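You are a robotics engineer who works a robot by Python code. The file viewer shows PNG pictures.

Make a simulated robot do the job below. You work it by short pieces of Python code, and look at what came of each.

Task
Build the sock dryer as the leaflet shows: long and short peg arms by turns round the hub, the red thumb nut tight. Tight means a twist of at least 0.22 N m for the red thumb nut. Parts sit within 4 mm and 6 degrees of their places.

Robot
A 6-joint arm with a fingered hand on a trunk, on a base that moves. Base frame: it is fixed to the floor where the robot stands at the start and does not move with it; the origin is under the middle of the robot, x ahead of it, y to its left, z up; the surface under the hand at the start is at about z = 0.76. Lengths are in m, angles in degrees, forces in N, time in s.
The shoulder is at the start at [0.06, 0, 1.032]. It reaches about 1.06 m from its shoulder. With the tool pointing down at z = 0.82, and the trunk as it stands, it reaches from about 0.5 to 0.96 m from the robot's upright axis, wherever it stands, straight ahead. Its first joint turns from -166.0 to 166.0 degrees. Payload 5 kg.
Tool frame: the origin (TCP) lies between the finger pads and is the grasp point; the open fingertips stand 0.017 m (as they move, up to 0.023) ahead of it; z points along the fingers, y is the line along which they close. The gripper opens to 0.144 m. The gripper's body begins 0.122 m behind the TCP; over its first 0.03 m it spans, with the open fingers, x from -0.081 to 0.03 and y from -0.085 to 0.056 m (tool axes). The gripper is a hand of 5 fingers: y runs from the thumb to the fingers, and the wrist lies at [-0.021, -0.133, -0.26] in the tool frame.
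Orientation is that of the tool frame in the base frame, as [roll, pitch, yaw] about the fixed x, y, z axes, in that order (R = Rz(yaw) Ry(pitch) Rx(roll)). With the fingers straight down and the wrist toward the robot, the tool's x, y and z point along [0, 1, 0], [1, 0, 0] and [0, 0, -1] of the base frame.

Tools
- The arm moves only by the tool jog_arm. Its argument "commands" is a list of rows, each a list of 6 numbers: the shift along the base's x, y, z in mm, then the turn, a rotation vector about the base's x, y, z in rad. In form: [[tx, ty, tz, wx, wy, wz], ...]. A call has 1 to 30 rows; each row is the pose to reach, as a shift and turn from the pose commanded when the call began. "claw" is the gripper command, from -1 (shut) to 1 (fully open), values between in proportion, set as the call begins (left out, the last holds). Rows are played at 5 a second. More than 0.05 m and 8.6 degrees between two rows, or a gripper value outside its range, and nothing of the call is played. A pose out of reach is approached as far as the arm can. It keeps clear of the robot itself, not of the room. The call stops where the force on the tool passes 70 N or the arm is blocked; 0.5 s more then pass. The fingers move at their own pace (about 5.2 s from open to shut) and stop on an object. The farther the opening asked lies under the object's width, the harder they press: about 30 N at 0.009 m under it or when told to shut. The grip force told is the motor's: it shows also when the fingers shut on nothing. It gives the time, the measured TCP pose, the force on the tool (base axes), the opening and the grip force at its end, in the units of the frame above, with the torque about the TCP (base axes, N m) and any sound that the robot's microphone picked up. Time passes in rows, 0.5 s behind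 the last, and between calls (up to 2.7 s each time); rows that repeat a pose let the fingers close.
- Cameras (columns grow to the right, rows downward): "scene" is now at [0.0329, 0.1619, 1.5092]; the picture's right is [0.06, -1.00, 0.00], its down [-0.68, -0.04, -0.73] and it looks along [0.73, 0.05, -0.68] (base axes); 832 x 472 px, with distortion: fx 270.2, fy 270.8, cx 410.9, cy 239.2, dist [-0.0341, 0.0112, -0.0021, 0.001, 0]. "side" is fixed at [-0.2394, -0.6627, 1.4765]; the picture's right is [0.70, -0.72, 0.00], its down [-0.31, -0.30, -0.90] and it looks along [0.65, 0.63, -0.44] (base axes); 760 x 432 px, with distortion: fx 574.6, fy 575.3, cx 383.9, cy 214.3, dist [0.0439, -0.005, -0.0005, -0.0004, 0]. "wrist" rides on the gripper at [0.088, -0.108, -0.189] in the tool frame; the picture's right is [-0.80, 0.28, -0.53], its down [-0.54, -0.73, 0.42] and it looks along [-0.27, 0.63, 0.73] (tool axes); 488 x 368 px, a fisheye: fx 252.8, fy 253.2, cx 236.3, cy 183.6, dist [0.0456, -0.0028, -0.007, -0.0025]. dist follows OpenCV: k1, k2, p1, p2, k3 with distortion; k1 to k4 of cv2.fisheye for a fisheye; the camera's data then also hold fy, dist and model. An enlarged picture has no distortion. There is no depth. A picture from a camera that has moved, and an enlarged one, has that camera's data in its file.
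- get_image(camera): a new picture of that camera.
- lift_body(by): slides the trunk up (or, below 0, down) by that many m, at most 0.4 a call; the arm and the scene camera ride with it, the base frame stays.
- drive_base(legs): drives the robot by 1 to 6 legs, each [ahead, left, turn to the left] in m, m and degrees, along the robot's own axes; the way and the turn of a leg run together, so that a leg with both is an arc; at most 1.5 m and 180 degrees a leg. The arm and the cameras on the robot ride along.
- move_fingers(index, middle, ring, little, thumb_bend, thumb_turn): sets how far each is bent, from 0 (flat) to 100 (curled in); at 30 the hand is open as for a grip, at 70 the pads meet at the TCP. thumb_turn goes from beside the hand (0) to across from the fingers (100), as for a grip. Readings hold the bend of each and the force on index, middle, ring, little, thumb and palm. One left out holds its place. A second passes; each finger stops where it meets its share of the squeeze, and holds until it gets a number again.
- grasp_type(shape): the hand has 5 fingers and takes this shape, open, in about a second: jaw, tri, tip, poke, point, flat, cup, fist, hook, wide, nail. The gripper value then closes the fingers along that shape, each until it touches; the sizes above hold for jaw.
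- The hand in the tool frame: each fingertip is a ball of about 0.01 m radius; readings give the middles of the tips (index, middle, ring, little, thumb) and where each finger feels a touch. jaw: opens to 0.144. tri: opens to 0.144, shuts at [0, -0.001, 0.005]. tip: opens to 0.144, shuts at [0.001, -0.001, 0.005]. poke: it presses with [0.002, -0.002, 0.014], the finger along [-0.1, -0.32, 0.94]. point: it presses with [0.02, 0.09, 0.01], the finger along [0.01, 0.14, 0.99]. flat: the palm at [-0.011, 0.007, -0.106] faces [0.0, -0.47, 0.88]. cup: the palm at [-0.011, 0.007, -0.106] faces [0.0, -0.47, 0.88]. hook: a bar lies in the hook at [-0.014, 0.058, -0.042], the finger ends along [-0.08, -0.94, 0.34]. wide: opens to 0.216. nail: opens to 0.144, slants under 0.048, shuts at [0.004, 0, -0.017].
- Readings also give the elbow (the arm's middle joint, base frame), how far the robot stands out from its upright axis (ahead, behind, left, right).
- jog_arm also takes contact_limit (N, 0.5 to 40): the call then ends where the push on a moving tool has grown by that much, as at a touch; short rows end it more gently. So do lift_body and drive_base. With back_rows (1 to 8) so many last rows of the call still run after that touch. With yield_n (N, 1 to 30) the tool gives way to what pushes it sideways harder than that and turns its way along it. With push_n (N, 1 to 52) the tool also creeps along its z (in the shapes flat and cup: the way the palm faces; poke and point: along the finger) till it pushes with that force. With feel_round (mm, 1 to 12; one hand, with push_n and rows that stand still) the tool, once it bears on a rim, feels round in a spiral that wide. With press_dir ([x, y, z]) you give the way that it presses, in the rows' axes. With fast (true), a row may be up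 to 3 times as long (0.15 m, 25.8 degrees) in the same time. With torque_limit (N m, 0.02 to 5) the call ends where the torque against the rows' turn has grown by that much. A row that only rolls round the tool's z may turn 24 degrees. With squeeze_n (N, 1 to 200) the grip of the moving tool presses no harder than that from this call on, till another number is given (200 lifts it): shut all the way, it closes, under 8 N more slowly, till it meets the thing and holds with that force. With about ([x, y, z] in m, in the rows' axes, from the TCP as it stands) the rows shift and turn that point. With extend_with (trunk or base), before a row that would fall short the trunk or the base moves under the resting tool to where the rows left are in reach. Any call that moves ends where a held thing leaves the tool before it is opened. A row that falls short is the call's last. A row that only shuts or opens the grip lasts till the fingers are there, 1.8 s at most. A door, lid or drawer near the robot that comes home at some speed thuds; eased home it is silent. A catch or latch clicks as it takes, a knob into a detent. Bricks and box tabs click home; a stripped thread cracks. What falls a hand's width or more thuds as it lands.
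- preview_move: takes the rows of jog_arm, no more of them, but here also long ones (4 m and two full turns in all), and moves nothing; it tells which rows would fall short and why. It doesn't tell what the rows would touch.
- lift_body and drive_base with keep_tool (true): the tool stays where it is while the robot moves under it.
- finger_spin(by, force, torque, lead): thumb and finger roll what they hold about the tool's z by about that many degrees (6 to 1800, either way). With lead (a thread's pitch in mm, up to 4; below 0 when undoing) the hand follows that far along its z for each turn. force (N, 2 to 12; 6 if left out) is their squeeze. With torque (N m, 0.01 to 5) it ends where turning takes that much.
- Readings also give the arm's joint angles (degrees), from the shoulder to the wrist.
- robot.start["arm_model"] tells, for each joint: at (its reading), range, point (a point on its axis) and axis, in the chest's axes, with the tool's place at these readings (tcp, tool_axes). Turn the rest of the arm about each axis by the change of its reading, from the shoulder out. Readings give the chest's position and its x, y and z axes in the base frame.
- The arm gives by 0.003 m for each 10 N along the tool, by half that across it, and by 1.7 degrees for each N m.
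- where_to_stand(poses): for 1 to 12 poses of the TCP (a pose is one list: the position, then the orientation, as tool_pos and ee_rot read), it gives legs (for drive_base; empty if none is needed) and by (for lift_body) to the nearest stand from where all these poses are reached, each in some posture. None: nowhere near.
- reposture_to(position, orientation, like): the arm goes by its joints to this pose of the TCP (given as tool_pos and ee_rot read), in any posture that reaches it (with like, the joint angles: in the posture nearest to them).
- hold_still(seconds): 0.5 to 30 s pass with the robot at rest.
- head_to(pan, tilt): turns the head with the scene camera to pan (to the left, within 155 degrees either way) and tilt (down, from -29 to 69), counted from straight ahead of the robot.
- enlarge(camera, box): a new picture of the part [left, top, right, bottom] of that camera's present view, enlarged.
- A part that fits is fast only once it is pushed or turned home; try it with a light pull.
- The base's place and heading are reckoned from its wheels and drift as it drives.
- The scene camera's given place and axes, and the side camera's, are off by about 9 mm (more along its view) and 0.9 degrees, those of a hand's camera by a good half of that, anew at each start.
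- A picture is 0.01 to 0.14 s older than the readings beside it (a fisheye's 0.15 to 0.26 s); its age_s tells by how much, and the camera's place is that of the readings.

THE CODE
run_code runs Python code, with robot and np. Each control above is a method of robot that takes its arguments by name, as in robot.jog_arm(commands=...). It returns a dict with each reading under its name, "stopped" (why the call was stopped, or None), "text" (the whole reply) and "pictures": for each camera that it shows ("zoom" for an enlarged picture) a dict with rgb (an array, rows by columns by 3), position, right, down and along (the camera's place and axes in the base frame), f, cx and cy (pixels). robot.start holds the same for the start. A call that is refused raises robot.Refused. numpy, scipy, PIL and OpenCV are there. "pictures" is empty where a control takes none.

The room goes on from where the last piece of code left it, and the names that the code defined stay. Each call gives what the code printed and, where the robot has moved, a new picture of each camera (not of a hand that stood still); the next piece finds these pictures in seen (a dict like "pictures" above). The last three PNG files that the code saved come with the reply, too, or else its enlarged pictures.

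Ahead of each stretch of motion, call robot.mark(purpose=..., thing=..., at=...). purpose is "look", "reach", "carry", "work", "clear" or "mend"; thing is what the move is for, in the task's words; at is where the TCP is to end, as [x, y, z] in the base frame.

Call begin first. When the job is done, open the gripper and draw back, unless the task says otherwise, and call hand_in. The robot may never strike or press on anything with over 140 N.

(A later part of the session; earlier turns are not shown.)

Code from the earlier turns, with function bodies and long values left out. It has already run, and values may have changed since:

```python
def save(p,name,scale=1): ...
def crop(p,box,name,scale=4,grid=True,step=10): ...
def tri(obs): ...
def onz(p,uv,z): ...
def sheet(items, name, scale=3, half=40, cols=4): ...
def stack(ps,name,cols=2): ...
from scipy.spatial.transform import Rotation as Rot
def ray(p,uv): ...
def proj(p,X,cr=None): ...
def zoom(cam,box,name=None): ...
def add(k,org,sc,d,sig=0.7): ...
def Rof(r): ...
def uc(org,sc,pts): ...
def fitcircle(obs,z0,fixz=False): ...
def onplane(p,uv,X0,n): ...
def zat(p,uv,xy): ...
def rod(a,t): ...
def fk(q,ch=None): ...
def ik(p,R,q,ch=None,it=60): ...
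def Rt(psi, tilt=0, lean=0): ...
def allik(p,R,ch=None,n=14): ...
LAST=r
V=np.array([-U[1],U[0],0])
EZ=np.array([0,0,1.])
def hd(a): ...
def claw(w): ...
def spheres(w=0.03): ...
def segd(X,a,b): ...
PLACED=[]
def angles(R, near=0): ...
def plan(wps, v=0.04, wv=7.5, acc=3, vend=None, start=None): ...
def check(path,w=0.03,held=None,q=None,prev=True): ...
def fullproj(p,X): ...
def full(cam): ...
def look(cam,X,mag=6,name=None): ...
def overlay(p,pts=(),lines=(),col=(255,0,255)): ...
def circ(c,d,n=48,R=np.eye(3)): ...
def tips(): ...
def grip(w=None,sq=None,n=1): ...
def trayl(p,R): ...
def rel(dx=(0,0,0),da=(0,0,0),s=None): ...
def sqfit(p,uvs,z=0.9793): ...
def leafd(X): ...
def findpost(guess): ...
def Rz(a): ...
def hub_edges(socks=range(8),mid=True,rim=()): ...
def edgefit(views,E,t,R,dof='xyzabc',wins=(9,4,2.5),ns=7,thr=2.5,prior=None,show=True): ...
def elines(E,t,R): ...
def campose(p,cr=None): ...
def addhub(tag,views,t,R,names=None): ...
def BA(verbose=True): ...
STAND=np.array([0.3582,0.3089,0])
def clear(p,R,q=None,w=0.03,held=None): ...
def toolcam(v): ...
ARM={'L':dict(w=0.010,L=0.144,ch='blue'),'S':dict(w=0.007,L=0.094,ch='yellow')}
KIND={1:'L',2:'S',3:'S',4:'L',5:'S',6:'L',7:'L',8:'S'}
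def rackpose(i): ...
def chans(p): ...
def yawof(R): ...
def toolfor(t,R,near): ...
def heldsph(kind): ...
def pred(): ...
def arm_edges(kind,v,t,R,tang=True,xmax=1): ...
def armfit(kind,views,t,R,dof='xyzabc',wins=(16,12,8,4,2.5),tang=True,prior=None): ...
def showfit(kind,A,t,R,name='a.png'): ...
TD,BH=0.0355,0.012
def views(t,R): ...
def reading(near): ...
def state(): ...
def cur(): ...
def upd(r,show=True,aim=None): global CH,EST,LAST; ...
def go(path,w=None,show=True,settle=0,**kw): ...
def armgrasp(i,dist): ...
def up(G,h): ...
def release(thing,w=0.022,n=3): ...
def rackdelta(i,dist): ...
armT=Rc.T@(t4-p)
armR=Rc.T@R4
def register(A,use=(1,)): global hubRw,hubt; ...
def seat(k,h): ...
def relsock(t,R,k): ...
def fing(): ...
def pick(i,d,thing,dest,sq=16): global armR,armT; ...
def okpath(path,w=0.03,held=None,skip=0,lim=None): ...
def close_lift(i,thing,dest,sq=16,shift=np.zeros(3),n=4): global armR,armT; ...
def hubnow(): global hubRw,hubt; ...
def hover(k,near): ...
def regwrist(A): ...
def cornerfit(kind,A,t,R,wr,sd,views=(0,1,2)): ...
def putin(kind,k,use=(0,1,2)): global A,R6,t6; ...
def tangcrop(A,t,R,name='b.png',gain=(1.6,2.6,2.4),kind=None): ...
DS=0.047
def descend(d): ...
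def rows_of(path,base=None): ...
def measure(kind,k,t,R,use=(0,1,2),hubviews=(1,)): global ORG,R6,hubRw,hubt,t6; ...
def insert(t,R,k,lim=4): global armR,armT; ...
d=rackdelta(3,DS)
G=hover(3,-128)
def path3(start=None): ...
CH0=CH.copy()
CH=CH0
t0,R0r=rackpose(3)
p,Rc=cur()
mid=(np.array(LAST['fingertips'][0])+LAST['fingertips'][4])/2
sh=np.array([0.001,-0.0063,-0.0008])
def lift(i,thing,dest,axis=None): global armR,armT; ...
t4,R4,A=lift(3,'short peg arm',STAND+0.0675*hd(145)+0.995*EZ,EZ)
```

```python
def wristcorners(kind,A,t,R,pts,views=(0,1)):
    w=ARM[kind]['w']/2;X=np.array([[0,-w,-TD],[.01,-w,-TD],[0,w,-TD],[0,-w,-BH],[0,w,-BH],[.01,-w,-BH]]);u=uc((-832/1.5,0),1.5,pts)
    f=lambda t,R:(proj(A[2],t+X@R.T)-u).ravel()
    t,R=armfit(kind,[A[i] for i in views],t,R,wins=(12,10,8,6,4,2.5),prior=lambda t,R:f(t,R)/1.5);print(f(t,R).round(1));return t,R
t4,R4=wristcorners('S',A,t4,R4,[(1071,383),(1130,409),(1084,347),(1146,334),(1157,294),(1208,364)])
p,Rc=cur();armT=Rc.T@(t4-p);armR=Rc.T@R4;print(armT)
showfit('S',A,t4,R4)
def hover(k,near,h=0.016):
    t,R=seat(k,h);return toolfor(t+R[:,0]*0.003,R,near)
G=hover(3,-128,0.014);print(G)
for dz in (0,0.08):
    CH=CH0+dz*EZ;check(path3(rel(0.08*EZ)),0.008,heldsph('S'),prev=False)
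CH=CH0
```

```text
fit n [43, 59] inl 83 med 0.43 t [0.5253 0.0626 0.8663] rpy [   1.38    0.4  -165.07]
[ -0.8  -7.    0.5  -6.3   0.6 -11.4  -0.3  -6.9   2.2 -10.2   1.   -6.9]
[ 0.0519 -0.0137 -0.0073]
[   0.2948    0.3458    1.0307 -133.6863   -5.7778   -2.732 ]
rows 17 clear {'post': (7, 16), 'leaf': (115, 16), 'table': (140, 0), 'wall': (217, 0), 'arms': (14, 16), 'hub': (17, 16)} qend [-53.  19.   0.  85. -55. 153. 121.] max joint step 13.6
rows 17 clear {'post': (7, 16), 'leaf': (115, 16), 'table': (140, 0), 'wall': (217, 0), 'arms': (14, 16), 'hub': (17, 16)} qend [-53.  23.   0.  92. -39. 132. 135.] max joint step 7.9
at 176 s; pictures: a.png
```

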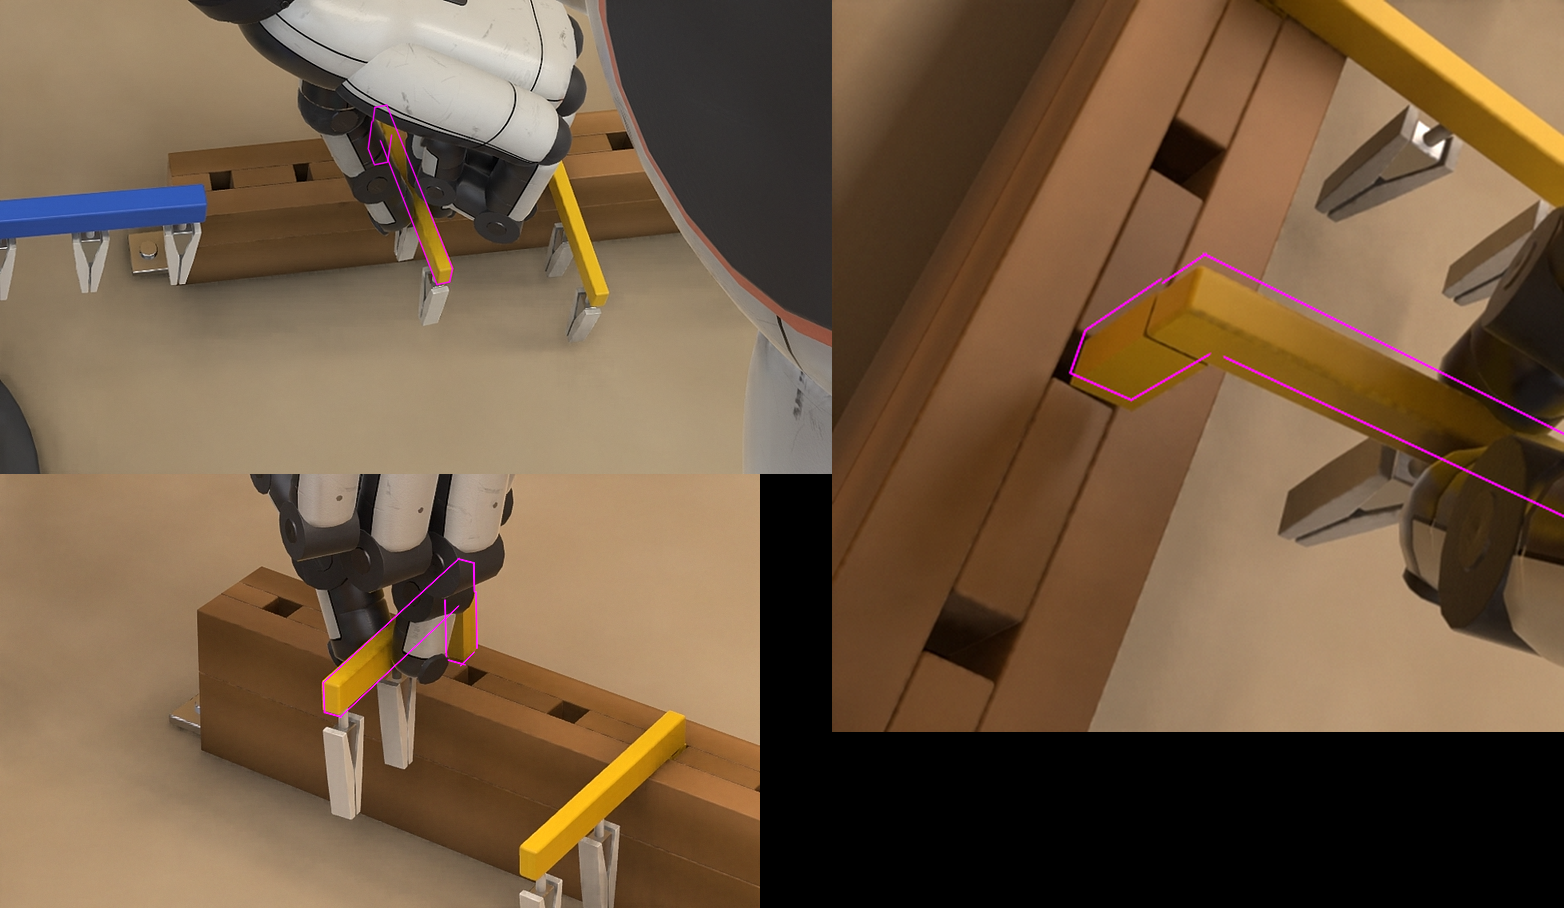

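```python
aim=rel(0.08*EZ)
r=upd(robot.lift_body(by=0.08),aim=aim);print(r['chest position'])
path=path3()
okpath(path,0.008,heldsph('S'),lim=3)
r=go(path);upd(robot.hold_still(seconds=0.7));fing()
t,R=pred();A=views(t,R)
measure('S',3,t,R)
```

```text
t 177.1 stop None read [  0.4753   0.043    0.9441 -83.6     -5.1     -4.3   ] F [0.4, -0.3, -0.5] T [0.0, 0.0, 0.02] w 0.0 ff [16.0, 0.1, 0.0, 0.1, 16.1, 0.1] q [-25.9, 12.8, 0.0, 120.2, -63.9, 85.8, 103.4]
[-0.0001, 0.0014, 1.111]
rows 17 {'post': (7, 16), 'leaf': (115, 16), 'table': (140, 0), 'wall': (217, 0), 'arms': (14, 16), 'hub': (17, 16)} jump 7.9 [-53.  23.   0.  92. -39. 132. 135.] every row is in reach
t 180.9 stop None read [   0.2943    0.3454    1.0331 -133.4      -5.8      -3.    ] F [-0.2, 1.2, -0.6] T [-0.04, 0.0, 0.02] w 0.0 ff [17.6, 0.1, 0.1, 0.1, 17.7, 0.1] q [-52.9, 22.4, 0.0, 92.1, -39.8, 132.4, 134.9]
t 181.6 stop None read [   0.2943    0.3454    1.033  -133.4      -5.8      -3.    ] F [0.22, 0.05, -0.43] T [-0.04, 0.01, 0.0] w 0.0 ff [17.7, 0.1, 0.0, 0.1, 17.8, 0.0] q [-52.9, 22.4, 0.0, 92.1, -39.7, 132.3, 134.9]
  tips [0.0028, 0.0039, 0.0053] [-0.0007, -0.0182, 0.0035] mid [-0.0118, -0.0031, -0.0843] bend [69.0, 100.0, 100.0, 100.0, 67.0, 100.0] gf 14.1
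 fit n [60] inl 50 med 0.34 t [0.3578 0.3095 0.9826] rpy [ 0.14 -0.2   9.78]
 fit n [127] inl 113 med 0.54 t [0.3575 0.3108 0.9825] rpy [ 0.14 -0.2   9.78]
 wrist shift [ 0.2 -1.3  0.1]
 fit n [43, 48, 52] inl 109 med 0.55 t [0.3422 0.317  1.0337] rpy [  0.93  -1.   143.44]
 tang end vs socket mm [ 2.13  3.22 15.78] rpy [ 1.17 -1.04 -1.35]
at 182 s; pictures: scene, wrist, side, a.png, b.png
```

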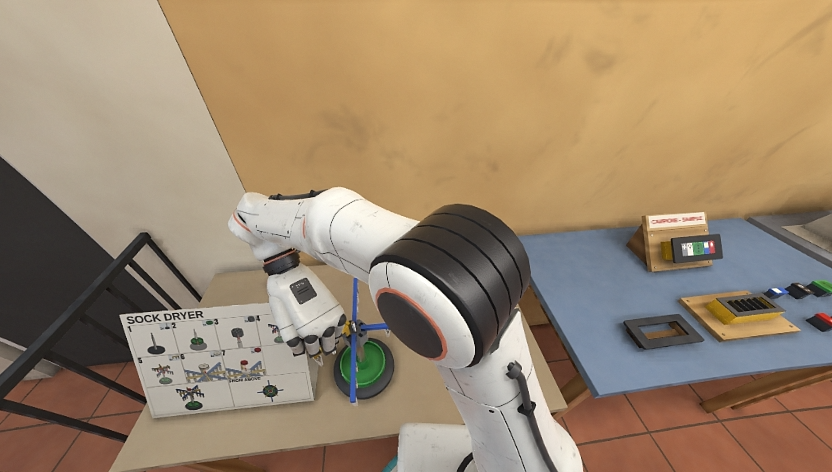

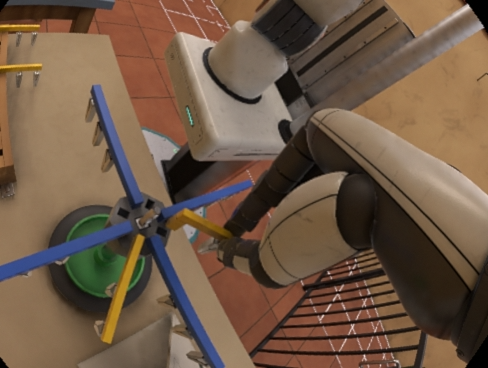

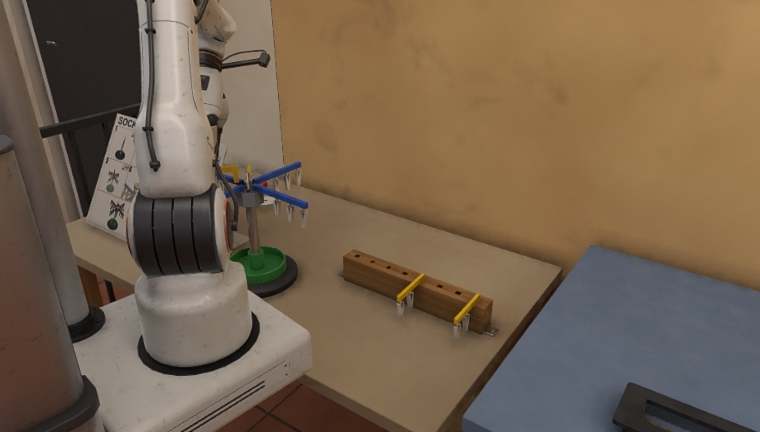

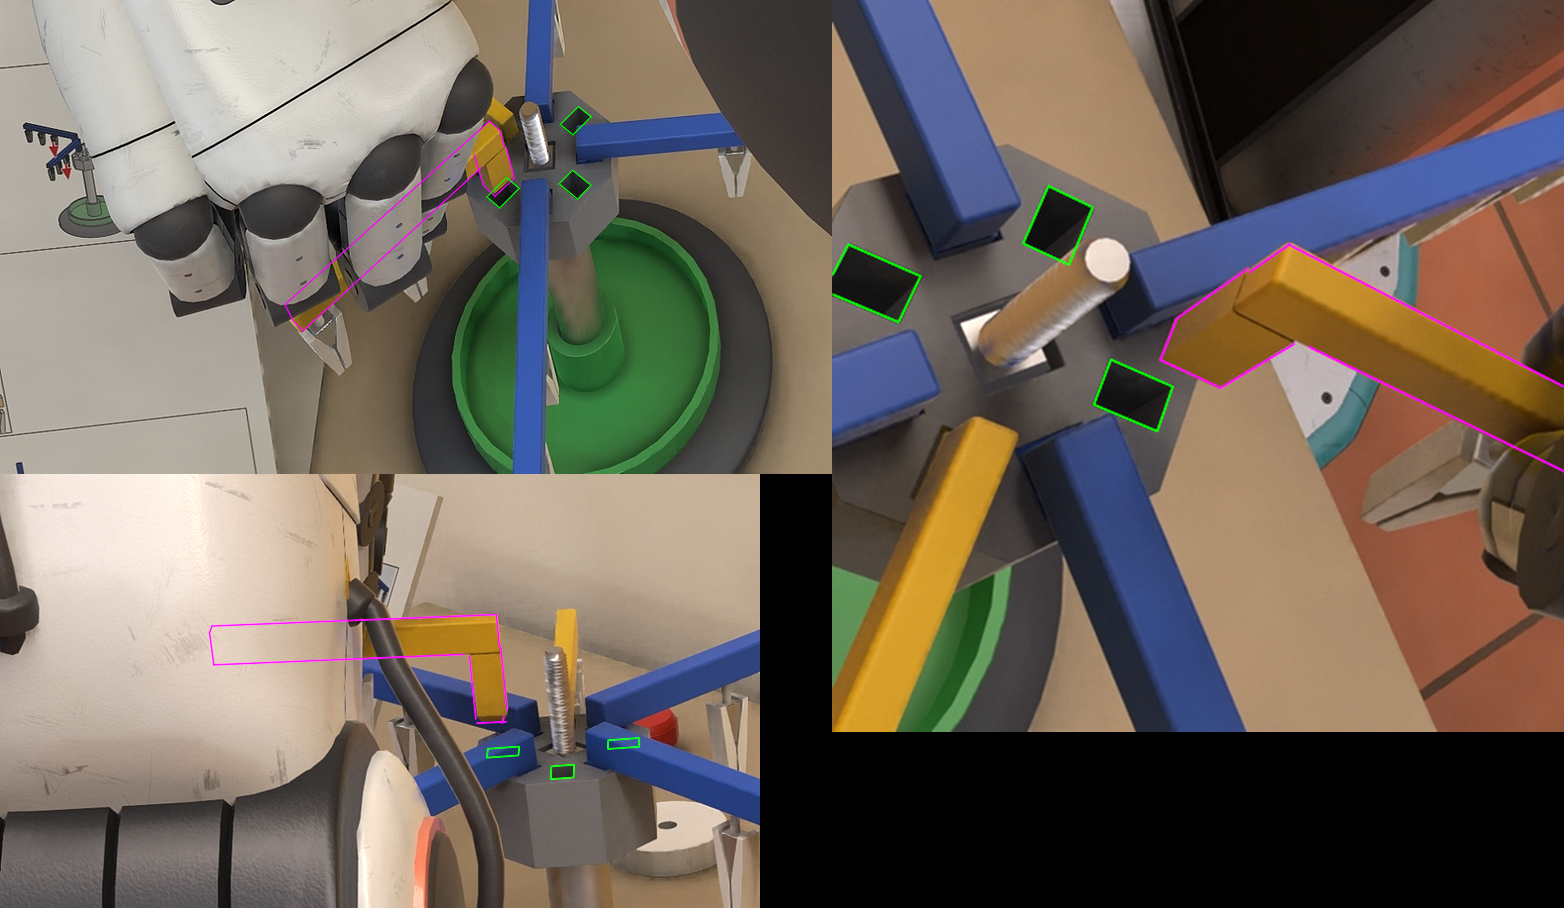

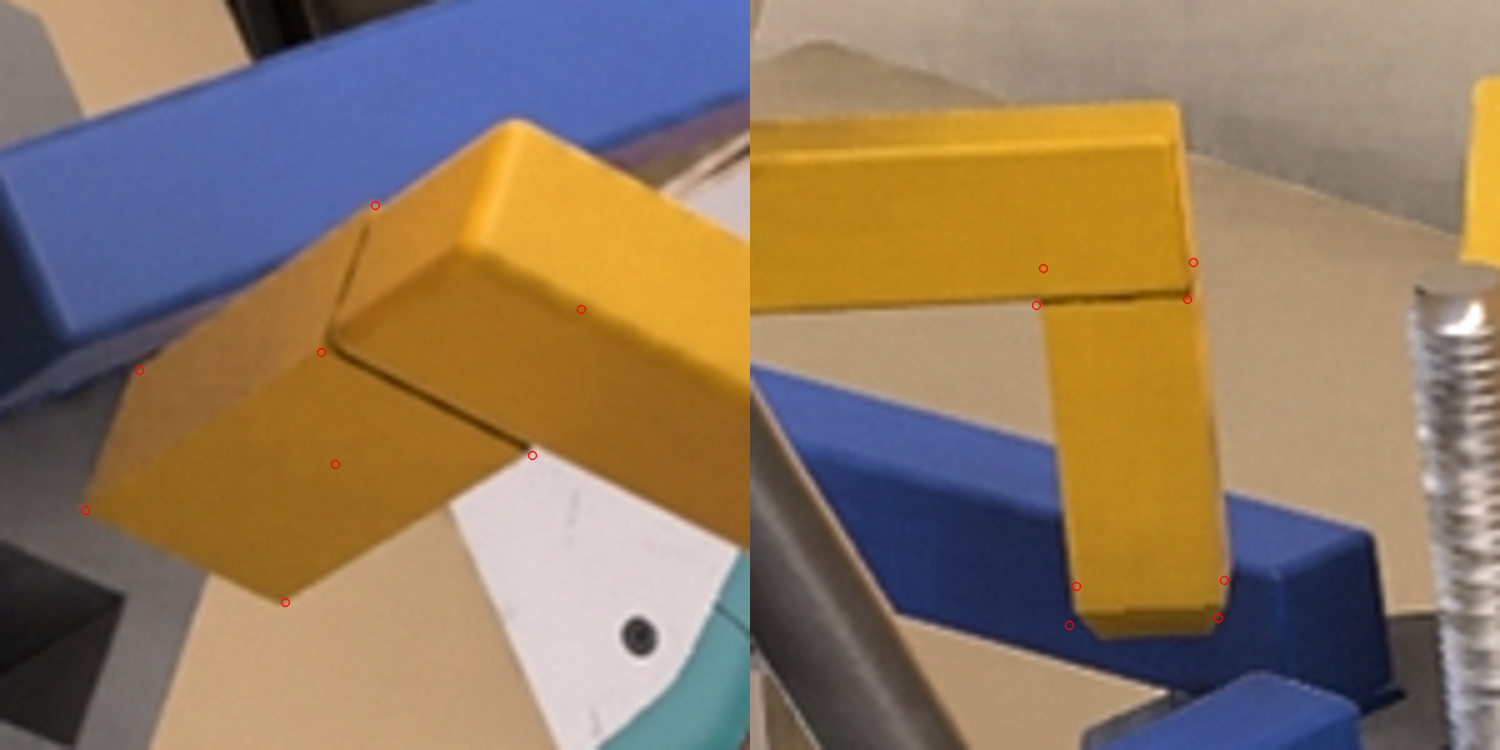

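```python
def insert(t,R,k,lim=4):
    global armT,armR
    p,Rc=cur();armT=Rc.T@(t-p);armR=Rc.T@R;h=relsock(t,R,k)[2]
    s=state();G1=toolfor(*seat(k,max(h-0.003,min(h,0.0055))),s[3]);G2=toolfor(*seat(k,-0.0236),s[3])
    n=int(np.ceil((G1[2]-G2[2]-0.005)/0.0042))
    path=[s+(G1-s)*np.r_[.55,.55,.3,.55,.55,.55],G1]+list(np.linspace(up(G1,-0.003),up(G2,0.002),n+1))+[G2]
    return go(np.array(path),contact_limit=lim)
r=putin('S',3)
```

```text
tang end vs socket mm [ 2.13  3.22 15.78] rpy [ 1.17 -1.04 -1.35]
t 184.2 stop None read [   0.2958    0.347     0.9924 -132.2      -4.9      -1.7   ] F [-0.6, 0.0, 0.3] T [-0.02, 0.02, 0.01] w 0.0 ff [17.8, 0.0, 0.0, 0.1, 17.7, 0.0] q [-53.6, 24.2, 0.0, 95.1, -35.1, 122.7, 140.2]
 fit n [113] inl 90 med 0.6 t [0.3581 0.311  0.981 ] rpy [ 0.14 -0.2   9.78]
 wrist shift [-0.3 -1.5  1.6]
 fit n [18, 16, 21] inl 47 med 0.43 t [0.3438 0.3178 0.9949] rpy [ -0.28   0.12 143.98]
 tang end vs socket mm [  0.56   1.14 -23.21] rpy [-0.03  0.08 -0.8 ]
at 184 s; pictures: scene, wrist, side, a.png
```

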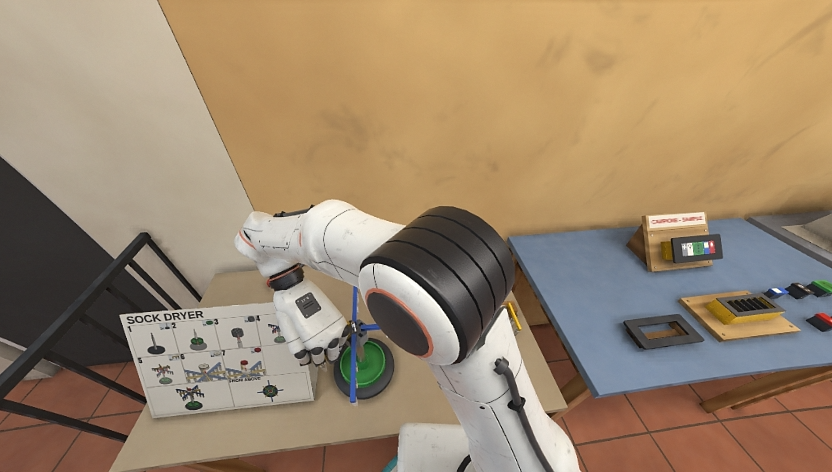

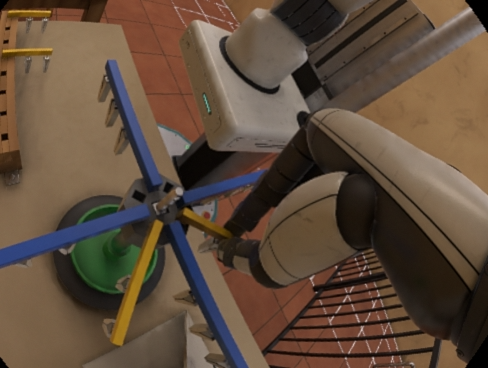

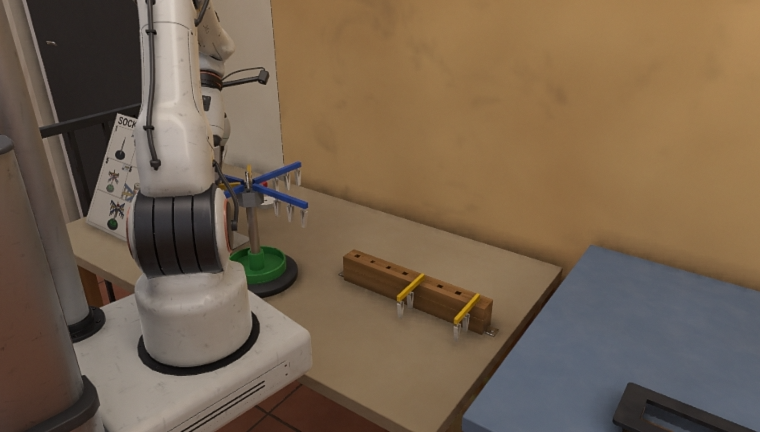

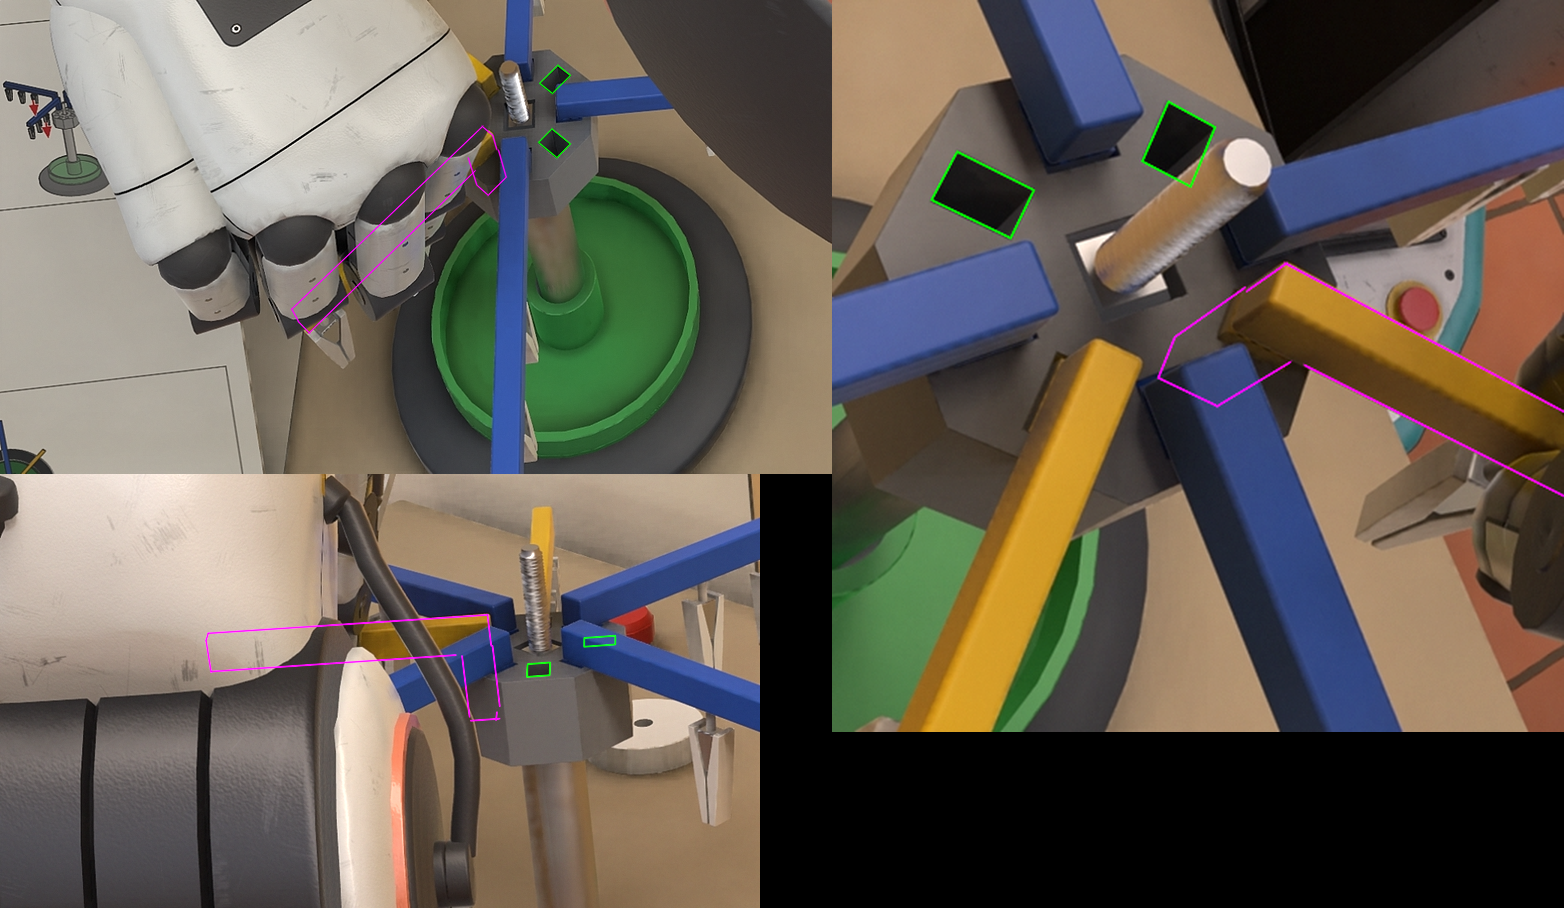

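```python
PLACED.append((145,0.11))
def release(thing,w=0.04):
    robot.mark(purpose='clear',thing=thing,at=rel(0.05*EZ)[:3].round(4).tolist())
    yc=(LAST['fingertips'][0][1]+LAST['fingertips'][4][1])/2;sh=cur()[1][:,1]*[1,1,0]*(yc*0.85 if abs(yc)>0.003 else 0)
    r=go(np.array([rel(sh*f) for f in(0,0.3,0.65,1)]),w=w);fing()
    assert max(r['finger forces'])<1.5
PICKA=np.array([-84,-3,-4.0]);PINCH=np.array([0.001,-0.003,0.0045])
G=armgrasp(5,DS)
mk=lambda:plan([rel(0.04*EZ),np.r_[0.33,0.26,1.06,-110,-3,0],np.r_[0.45,0.06,1.04,-88,-3,-3],up(G,0.075),up(G,0.025)])
okpath(np.vstack([mk(),G]),0.04,skip=3)
release('short peg arm')
robot.mark(purpose='reach',thing='short peg arm',at=G[:3].round(4).tolist())
r=go(mk(),settle=1);fing()
d=rackdelta(5,DS)
H=hubnow()
```

```text
rows 19 {'post': (28, 4), 'leaf': (140, 3), 'table': (54, 18), 'wall': (225, 18), 'arms': (49, 7), 'hub': (59, 3)} jump 7.4 [-16.  24.   0. 126. -69.  64. 121.] every row is in reach
t 186.5 stop None read [   0.3012    0.3515    0.9934 -132.       -4.9      -1.6   ] F [-0.7, -0.3, 0.1] T [-0.02, 0.0, -0.01] w 0.0419 ff [0.0, 0.1, 0.0, 0.0, 0.0, 0.1] q [-53.6, 25.1, 0.0, 93.7, -35.5, 123.3, 139.8]
  tips [0.0002, 0.031, 0.0065] [0.0, -0.0312, 0.0039] mid [-0.0133, -0.0055, -0.0666] bend [58.0, 93.0, 95.0, 96.0, 58.0, 100.0] gf 0.0
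t 190.5 stop None read [  0.4898  -0.036    0.8581 -83.9     -2.8     -4.    ] F [-0.7, -0.1, 0.2] T [0.0, 0.01, 0.0] w 0.0419 ff [0.0, 0.1, 0.0, 0.0, 0.0, 0.1] q [-15.6, 20.1, 0.0, 126.2, -68.1, 66.7, 117.4]
  tips [0.0002, 0.031, 0.0065] [0.0, -0.0312, 0.0039] mid [-0.0133, -0.0055, -0.0666] bend [58.0, 93.0, 95.0, 96.0, 58.0, 100.0] gf 0.1
 fit n [24] inl 14 med 0.94 t [ 0.5392 -0.0231  0.8352] rpy [   0.      1.68 -170.46]
 seen-known [0. 2. 0.] toolcam-est [-0.8  0.  -1.9] delta cam [  0.1   1.8 -23.2] delta est [ -0.7  -0.1 -25.1]
 fit n [95, 54] inl 143 med 0.25 t [0.3575 0.3096 0.9825] rpy [ 0.24 -0.1   9.61]
at 190 s; pictures: scene, wrist, side, a.png
```

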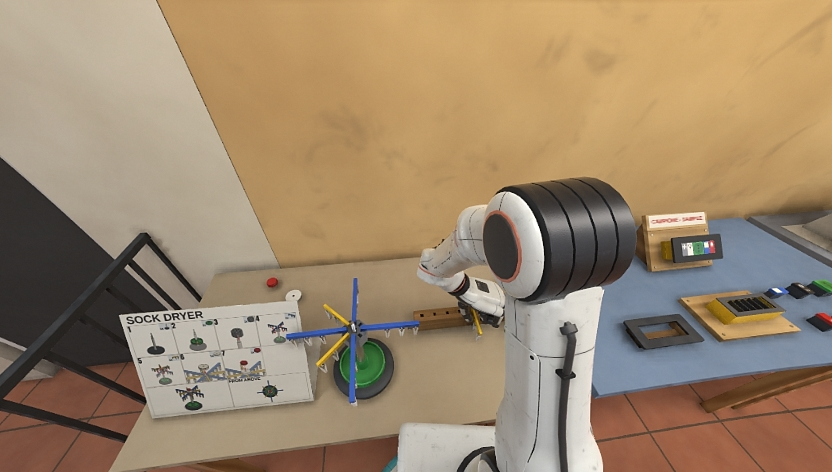

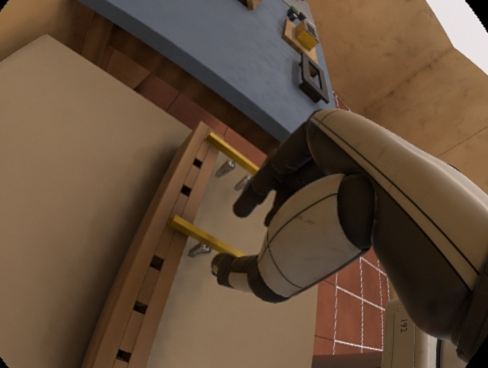

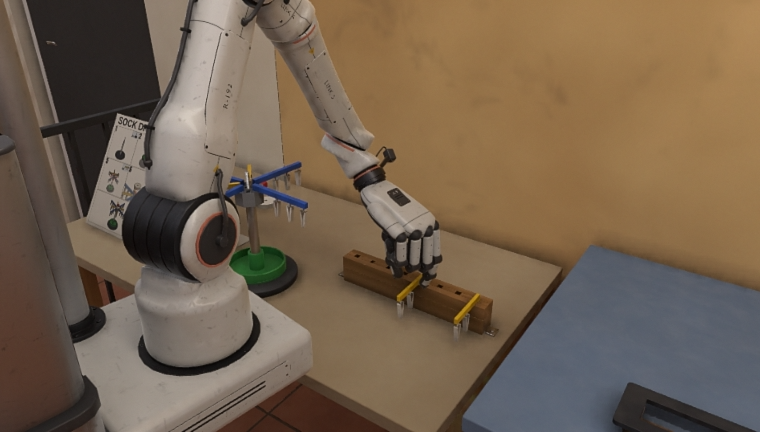

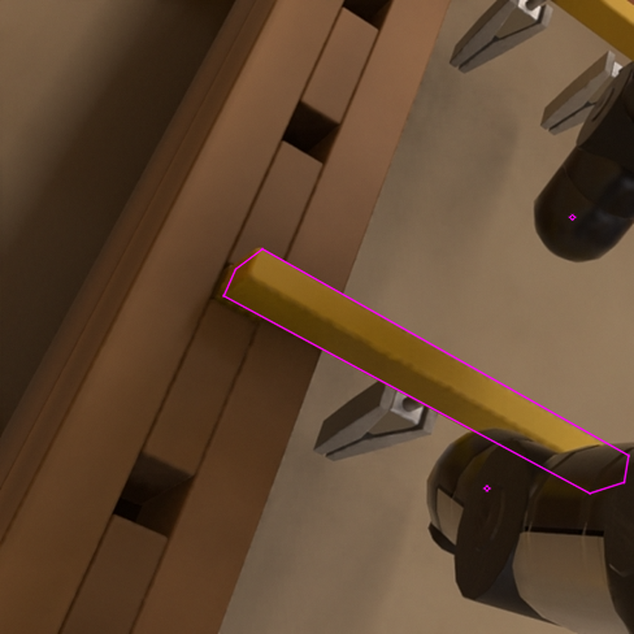

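```python
def take(i,d,k):
    global armT,armR,A
    descend(d)
    r=go(np.array([state()]*7),w=0,squeeze_n=14);fing();print(r.get('touch'))
    assert min(r['finger forces'][0],r['finger forces'][4])>6
    t0,R0r=rackpose(i)
    A=[look(c_,t0+R0r@[0.05,0,-0.01],6) for c_ in('scene','side')]
    t4,R4=armfit('S',A,t0,R0r,'bc',tang=False,wins=(16,10,6,4,2.5))
    sh=((R0r-R4)@[0.052,0,-0.0057]@V)*V;print(' straighten mm',sh*1000)
    if np.linalg.norm(sh)<0.0012: sh*=0
    robot.mark(purpose='carry',thing='short peg arm',at=np.round(STAND+0.0675*hd(10+45*k)+0.995*EZ,4).tolist())
    p,Rc=cur();armT=Rc.T@(t0-p-sh);armR=Rc.T@R0r;ax=R4[:,2]
    rows=([rel(sh*0.6),rel(sh)] if sh.any() else [])+[rel(sh+ax*0.005*j) for j in range(1,7)]
    r=go(np.array(rows),contact_limit=7);fing()
    assert not r['stopped']
    t,R=pred();A=[look(c_,t+R@[x_,0,-0.02],m) for c_,m,x_ in [('scene',6,0.06),('side',6,0.06),('wrist',4.5,0.015)]]
    t1,R1=t.copy(),R.copy();g=np.array([0.052,0,-0.0057])
    t,R=armfit('S',A[:2],t,R,prior=lambda t,R:np.r_[(t+R@g-t1-R1@g)/0.0015,Rot.from_matrix(R1.T@R).as_rotvec()/[0.015,0.05,0.1]])
    p,Rc=cur();print('in hand before',armT,'now',Rc.T@(t-p));armT=Rc.T@(t-p);armR=Rc.T@R
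    showfit('S',A,t,R);return t,R
t4,R4=take(5,d,5)
G=hover(5,-38,0.014);print(G)
path=plan([rel([0,0,0.06]),np.r_[0.45,0.04,1.05,-70,G[4:]],np.r_[0.36,0.17,1.082,G[3]-8,G[4:]],np.r_[G[:2]+0.02*hd(235)[:2],1.065,G[3:]],up(G,0.002)],v=0.035)
okpath(path,0.008,heldsph('S'),lim=3)
```

```text
t 192.0 stop None read [  0.488   -0.0363   0.8334 -83.9     -2.8     -4.    ] F [-0.3, 0.4, 0.0] T [0.0, 0.01, -0.01] w 0.0419 ff [0.1, 0.0, 0.0, 0.0, 0.1, 0.0] q [-15.7, 23.5, 0.0, 126.3, -69.0, 64.0, 121.5]
  tips [0.0002, 0.031, 0.0065] [0.0, -0.0312, 0.0039] mid [-0.0133, -0.0055, -0.0666] bend [58.0, 93.0, 95.0, 96.0, 58.0, 100.0] gf 0.1
t 195.2 stop None read [  0.488   -0.0364   0.8337 -83.9     -2.8     -4.    ] F [-0.13, -0.19, -0.05] T [0.0, -0.01, -0.01] w 0.0028 ff [12.4, 0.0, 0.1, 0.0, 12.1, 0.0] q [-15.7, 23.5, 0.0, 126.3, -69.0, 64.1, 121.5]
  tips [0.0028, 0.0066, 0.0057] [0.0004, -0.0157, 0.004] mid [-0.012, -0.0036, -0.0831] bend [70.0, 100.0, 100.0, 100.0, 67.0, 100.0] gf 13.5
[[0.0025, -0.0002, 0.0053], None, None, None, [-0.0001, -0.0075, 0.0039]]
 fit n [38, 30] inl 49 med 0.21 t [ 0.5392 -0.0251  0.8352] rpy [  -0.21    0.31 -172.34]
 straighten mm [ 0.2849 -1.7023 -0.    ]
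t 197.2 stop None read [  0.4871  -0.0376   0.8635 -84.      -3.2     -3.9   ] F [0.0, 0.1, 0.2] T [-0.03, 0.01, 0.01] w 0.0028 ff [12.3, 0.1, 0.0, 0.0, 12.3, 0.1] q [-15.4, 19.3, 0.0, 126.3, -67.8, 67.4, 116.0]
  tips [0.0028, 0.0066, 0.0057] [0.0004, -0.0157, 0.004] mid [-0.0126, -0.0023, -0.084] bend [70.0, 100.0, 100.0, 100.0, 67.0, 100.0] gf 14.0
 fit n [43, 59] inl 75 med 0.56 t [ 0.538  -0.0258  0.8644] rpy [   0.26   -0.17 -170.91]
in hand before [ 0.052  -0.0066 -0.0049] now [ 0.0513 -0.0062 -0.0041]
[  0.3198   0.25     1.0306 -38.4184  -2.5977  -3.5834]
rows 17 {'post': (6, 16), 'leaf': (159, 16), 'table': (59, 0), 'wall': (225, 1), 'arms': (13, 16), 'hub': (17, 16)} jump 5.8 [-68.  -7.   0. 129. -67.  93.  93.] every row is in reach
at 197 s; pictures: scene, wrist, side, a.png
```

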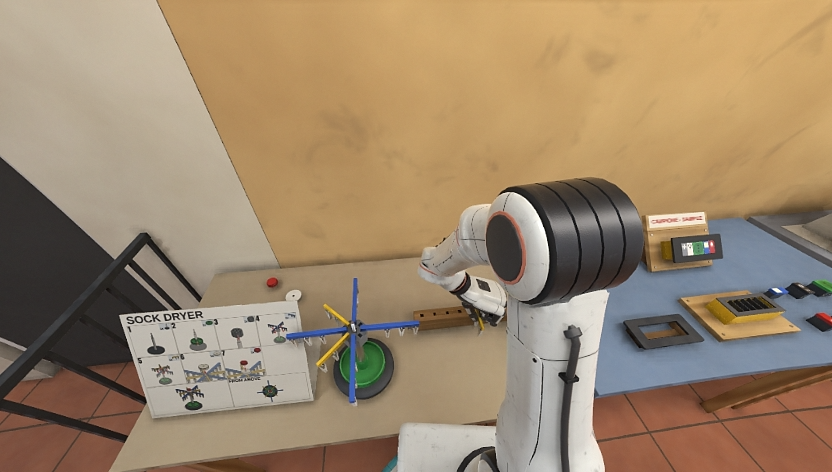

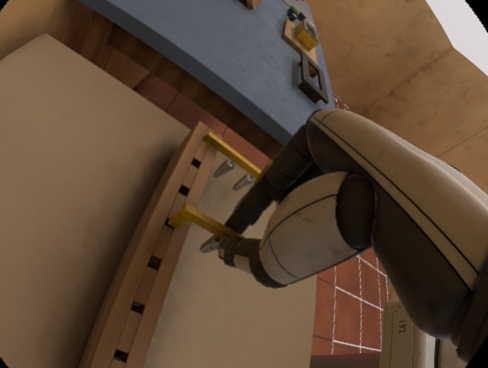

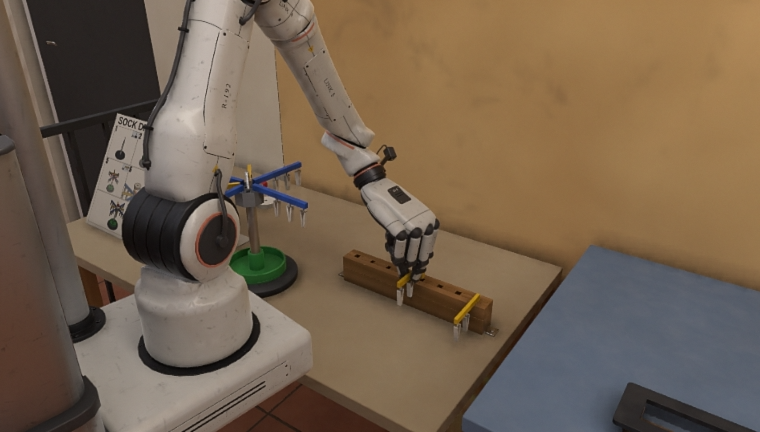

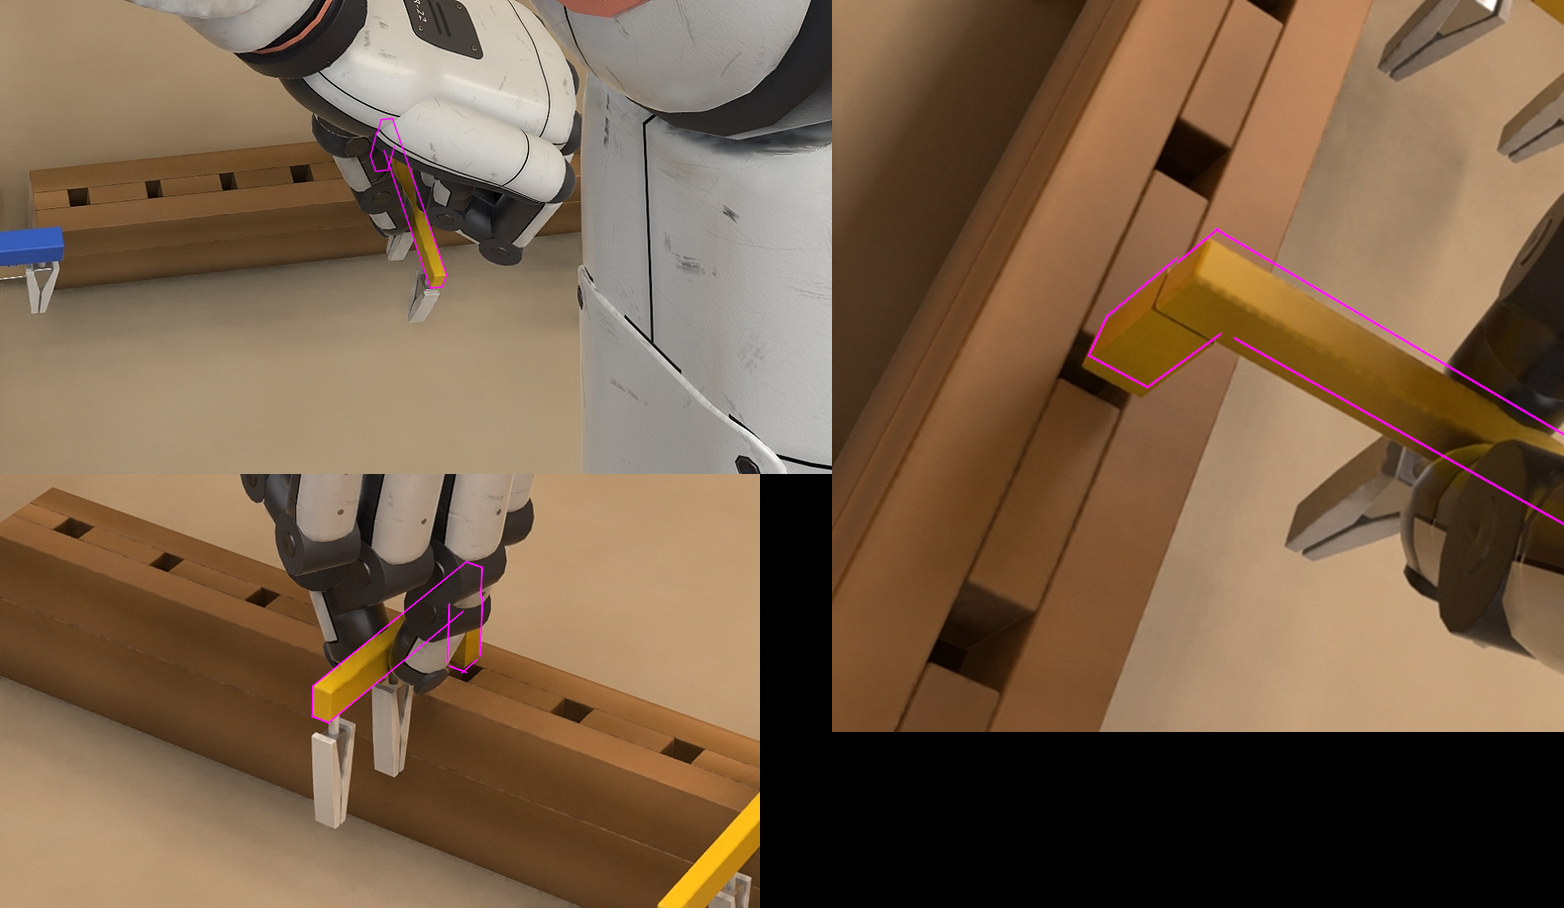

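```python
r=go(path);upd(robot.hold_still(seconds=0.7));fing();t,R=pred();A=views(t,R)
print(state())
print(measure('S',5,t,R))
```

```text
t 201.7 stop None read [  0.3192   0.2496   1.0315 -38.4     -2.6     -3.6   ] F [0.9, -0.2, 0.3] T [-0.01, 0.03, 0.01] w 0.0028 ff [12.3, 0.1, 0.0, 0.1, 12.2, 0.0] q [-67.7, -7.7, 0.0, 129.4, -66.6, 92.5, 93.0]
t 202.4 stop None read [  0.3192   0.2497   1.0316 -38.4     -2.6     -3.6   ] F [-0.11, -0.16, -0.06] T [0.0, 0.02, 0.0] w 0.003 ff [12.3, 0.0, 0.0, 0.0, 12.3, 0.0] q [-67.7, -7.7, 0.0, 129.4, -66.6, 92.5, 93.1]
  tips [0.0028, 0.0066, 0.0057] [0.0001, -0.0154, 0.0043] mid [-0.0126, -0.0023, -0.084] bend [70.0, 100.0, 100.0, 100.0, 67.0, 100.0] gf 13.8
[  0.3195   0.2498   1.0321 -38.409   -2.5989  -3.5919]
 fit n [36] inl 28 med 0.38 t [0.3579 0.3097 0.9825] rpy [ 0.24 -0.1   9.61]
 fit n [89] inl 80 med 0.33 t [0.3572 0.3103 0.9831] rpy [ 0.24 -0.1   9.61]
 wrist shift [ 0.7 -0.6 -0.6]
 fit n [63, 49] inl 85 med 0.38 t [0.3488 0.296  1.032 ] rpy [  -0.72   -0.23 -125.88]
 tang end vs socket mm [ 1.   -0.05 14.09] rpy [-0.62 -0.47 -0.5 ]
None
at 202 s; pictures: scene, wrist, side, a.png, b.png
```

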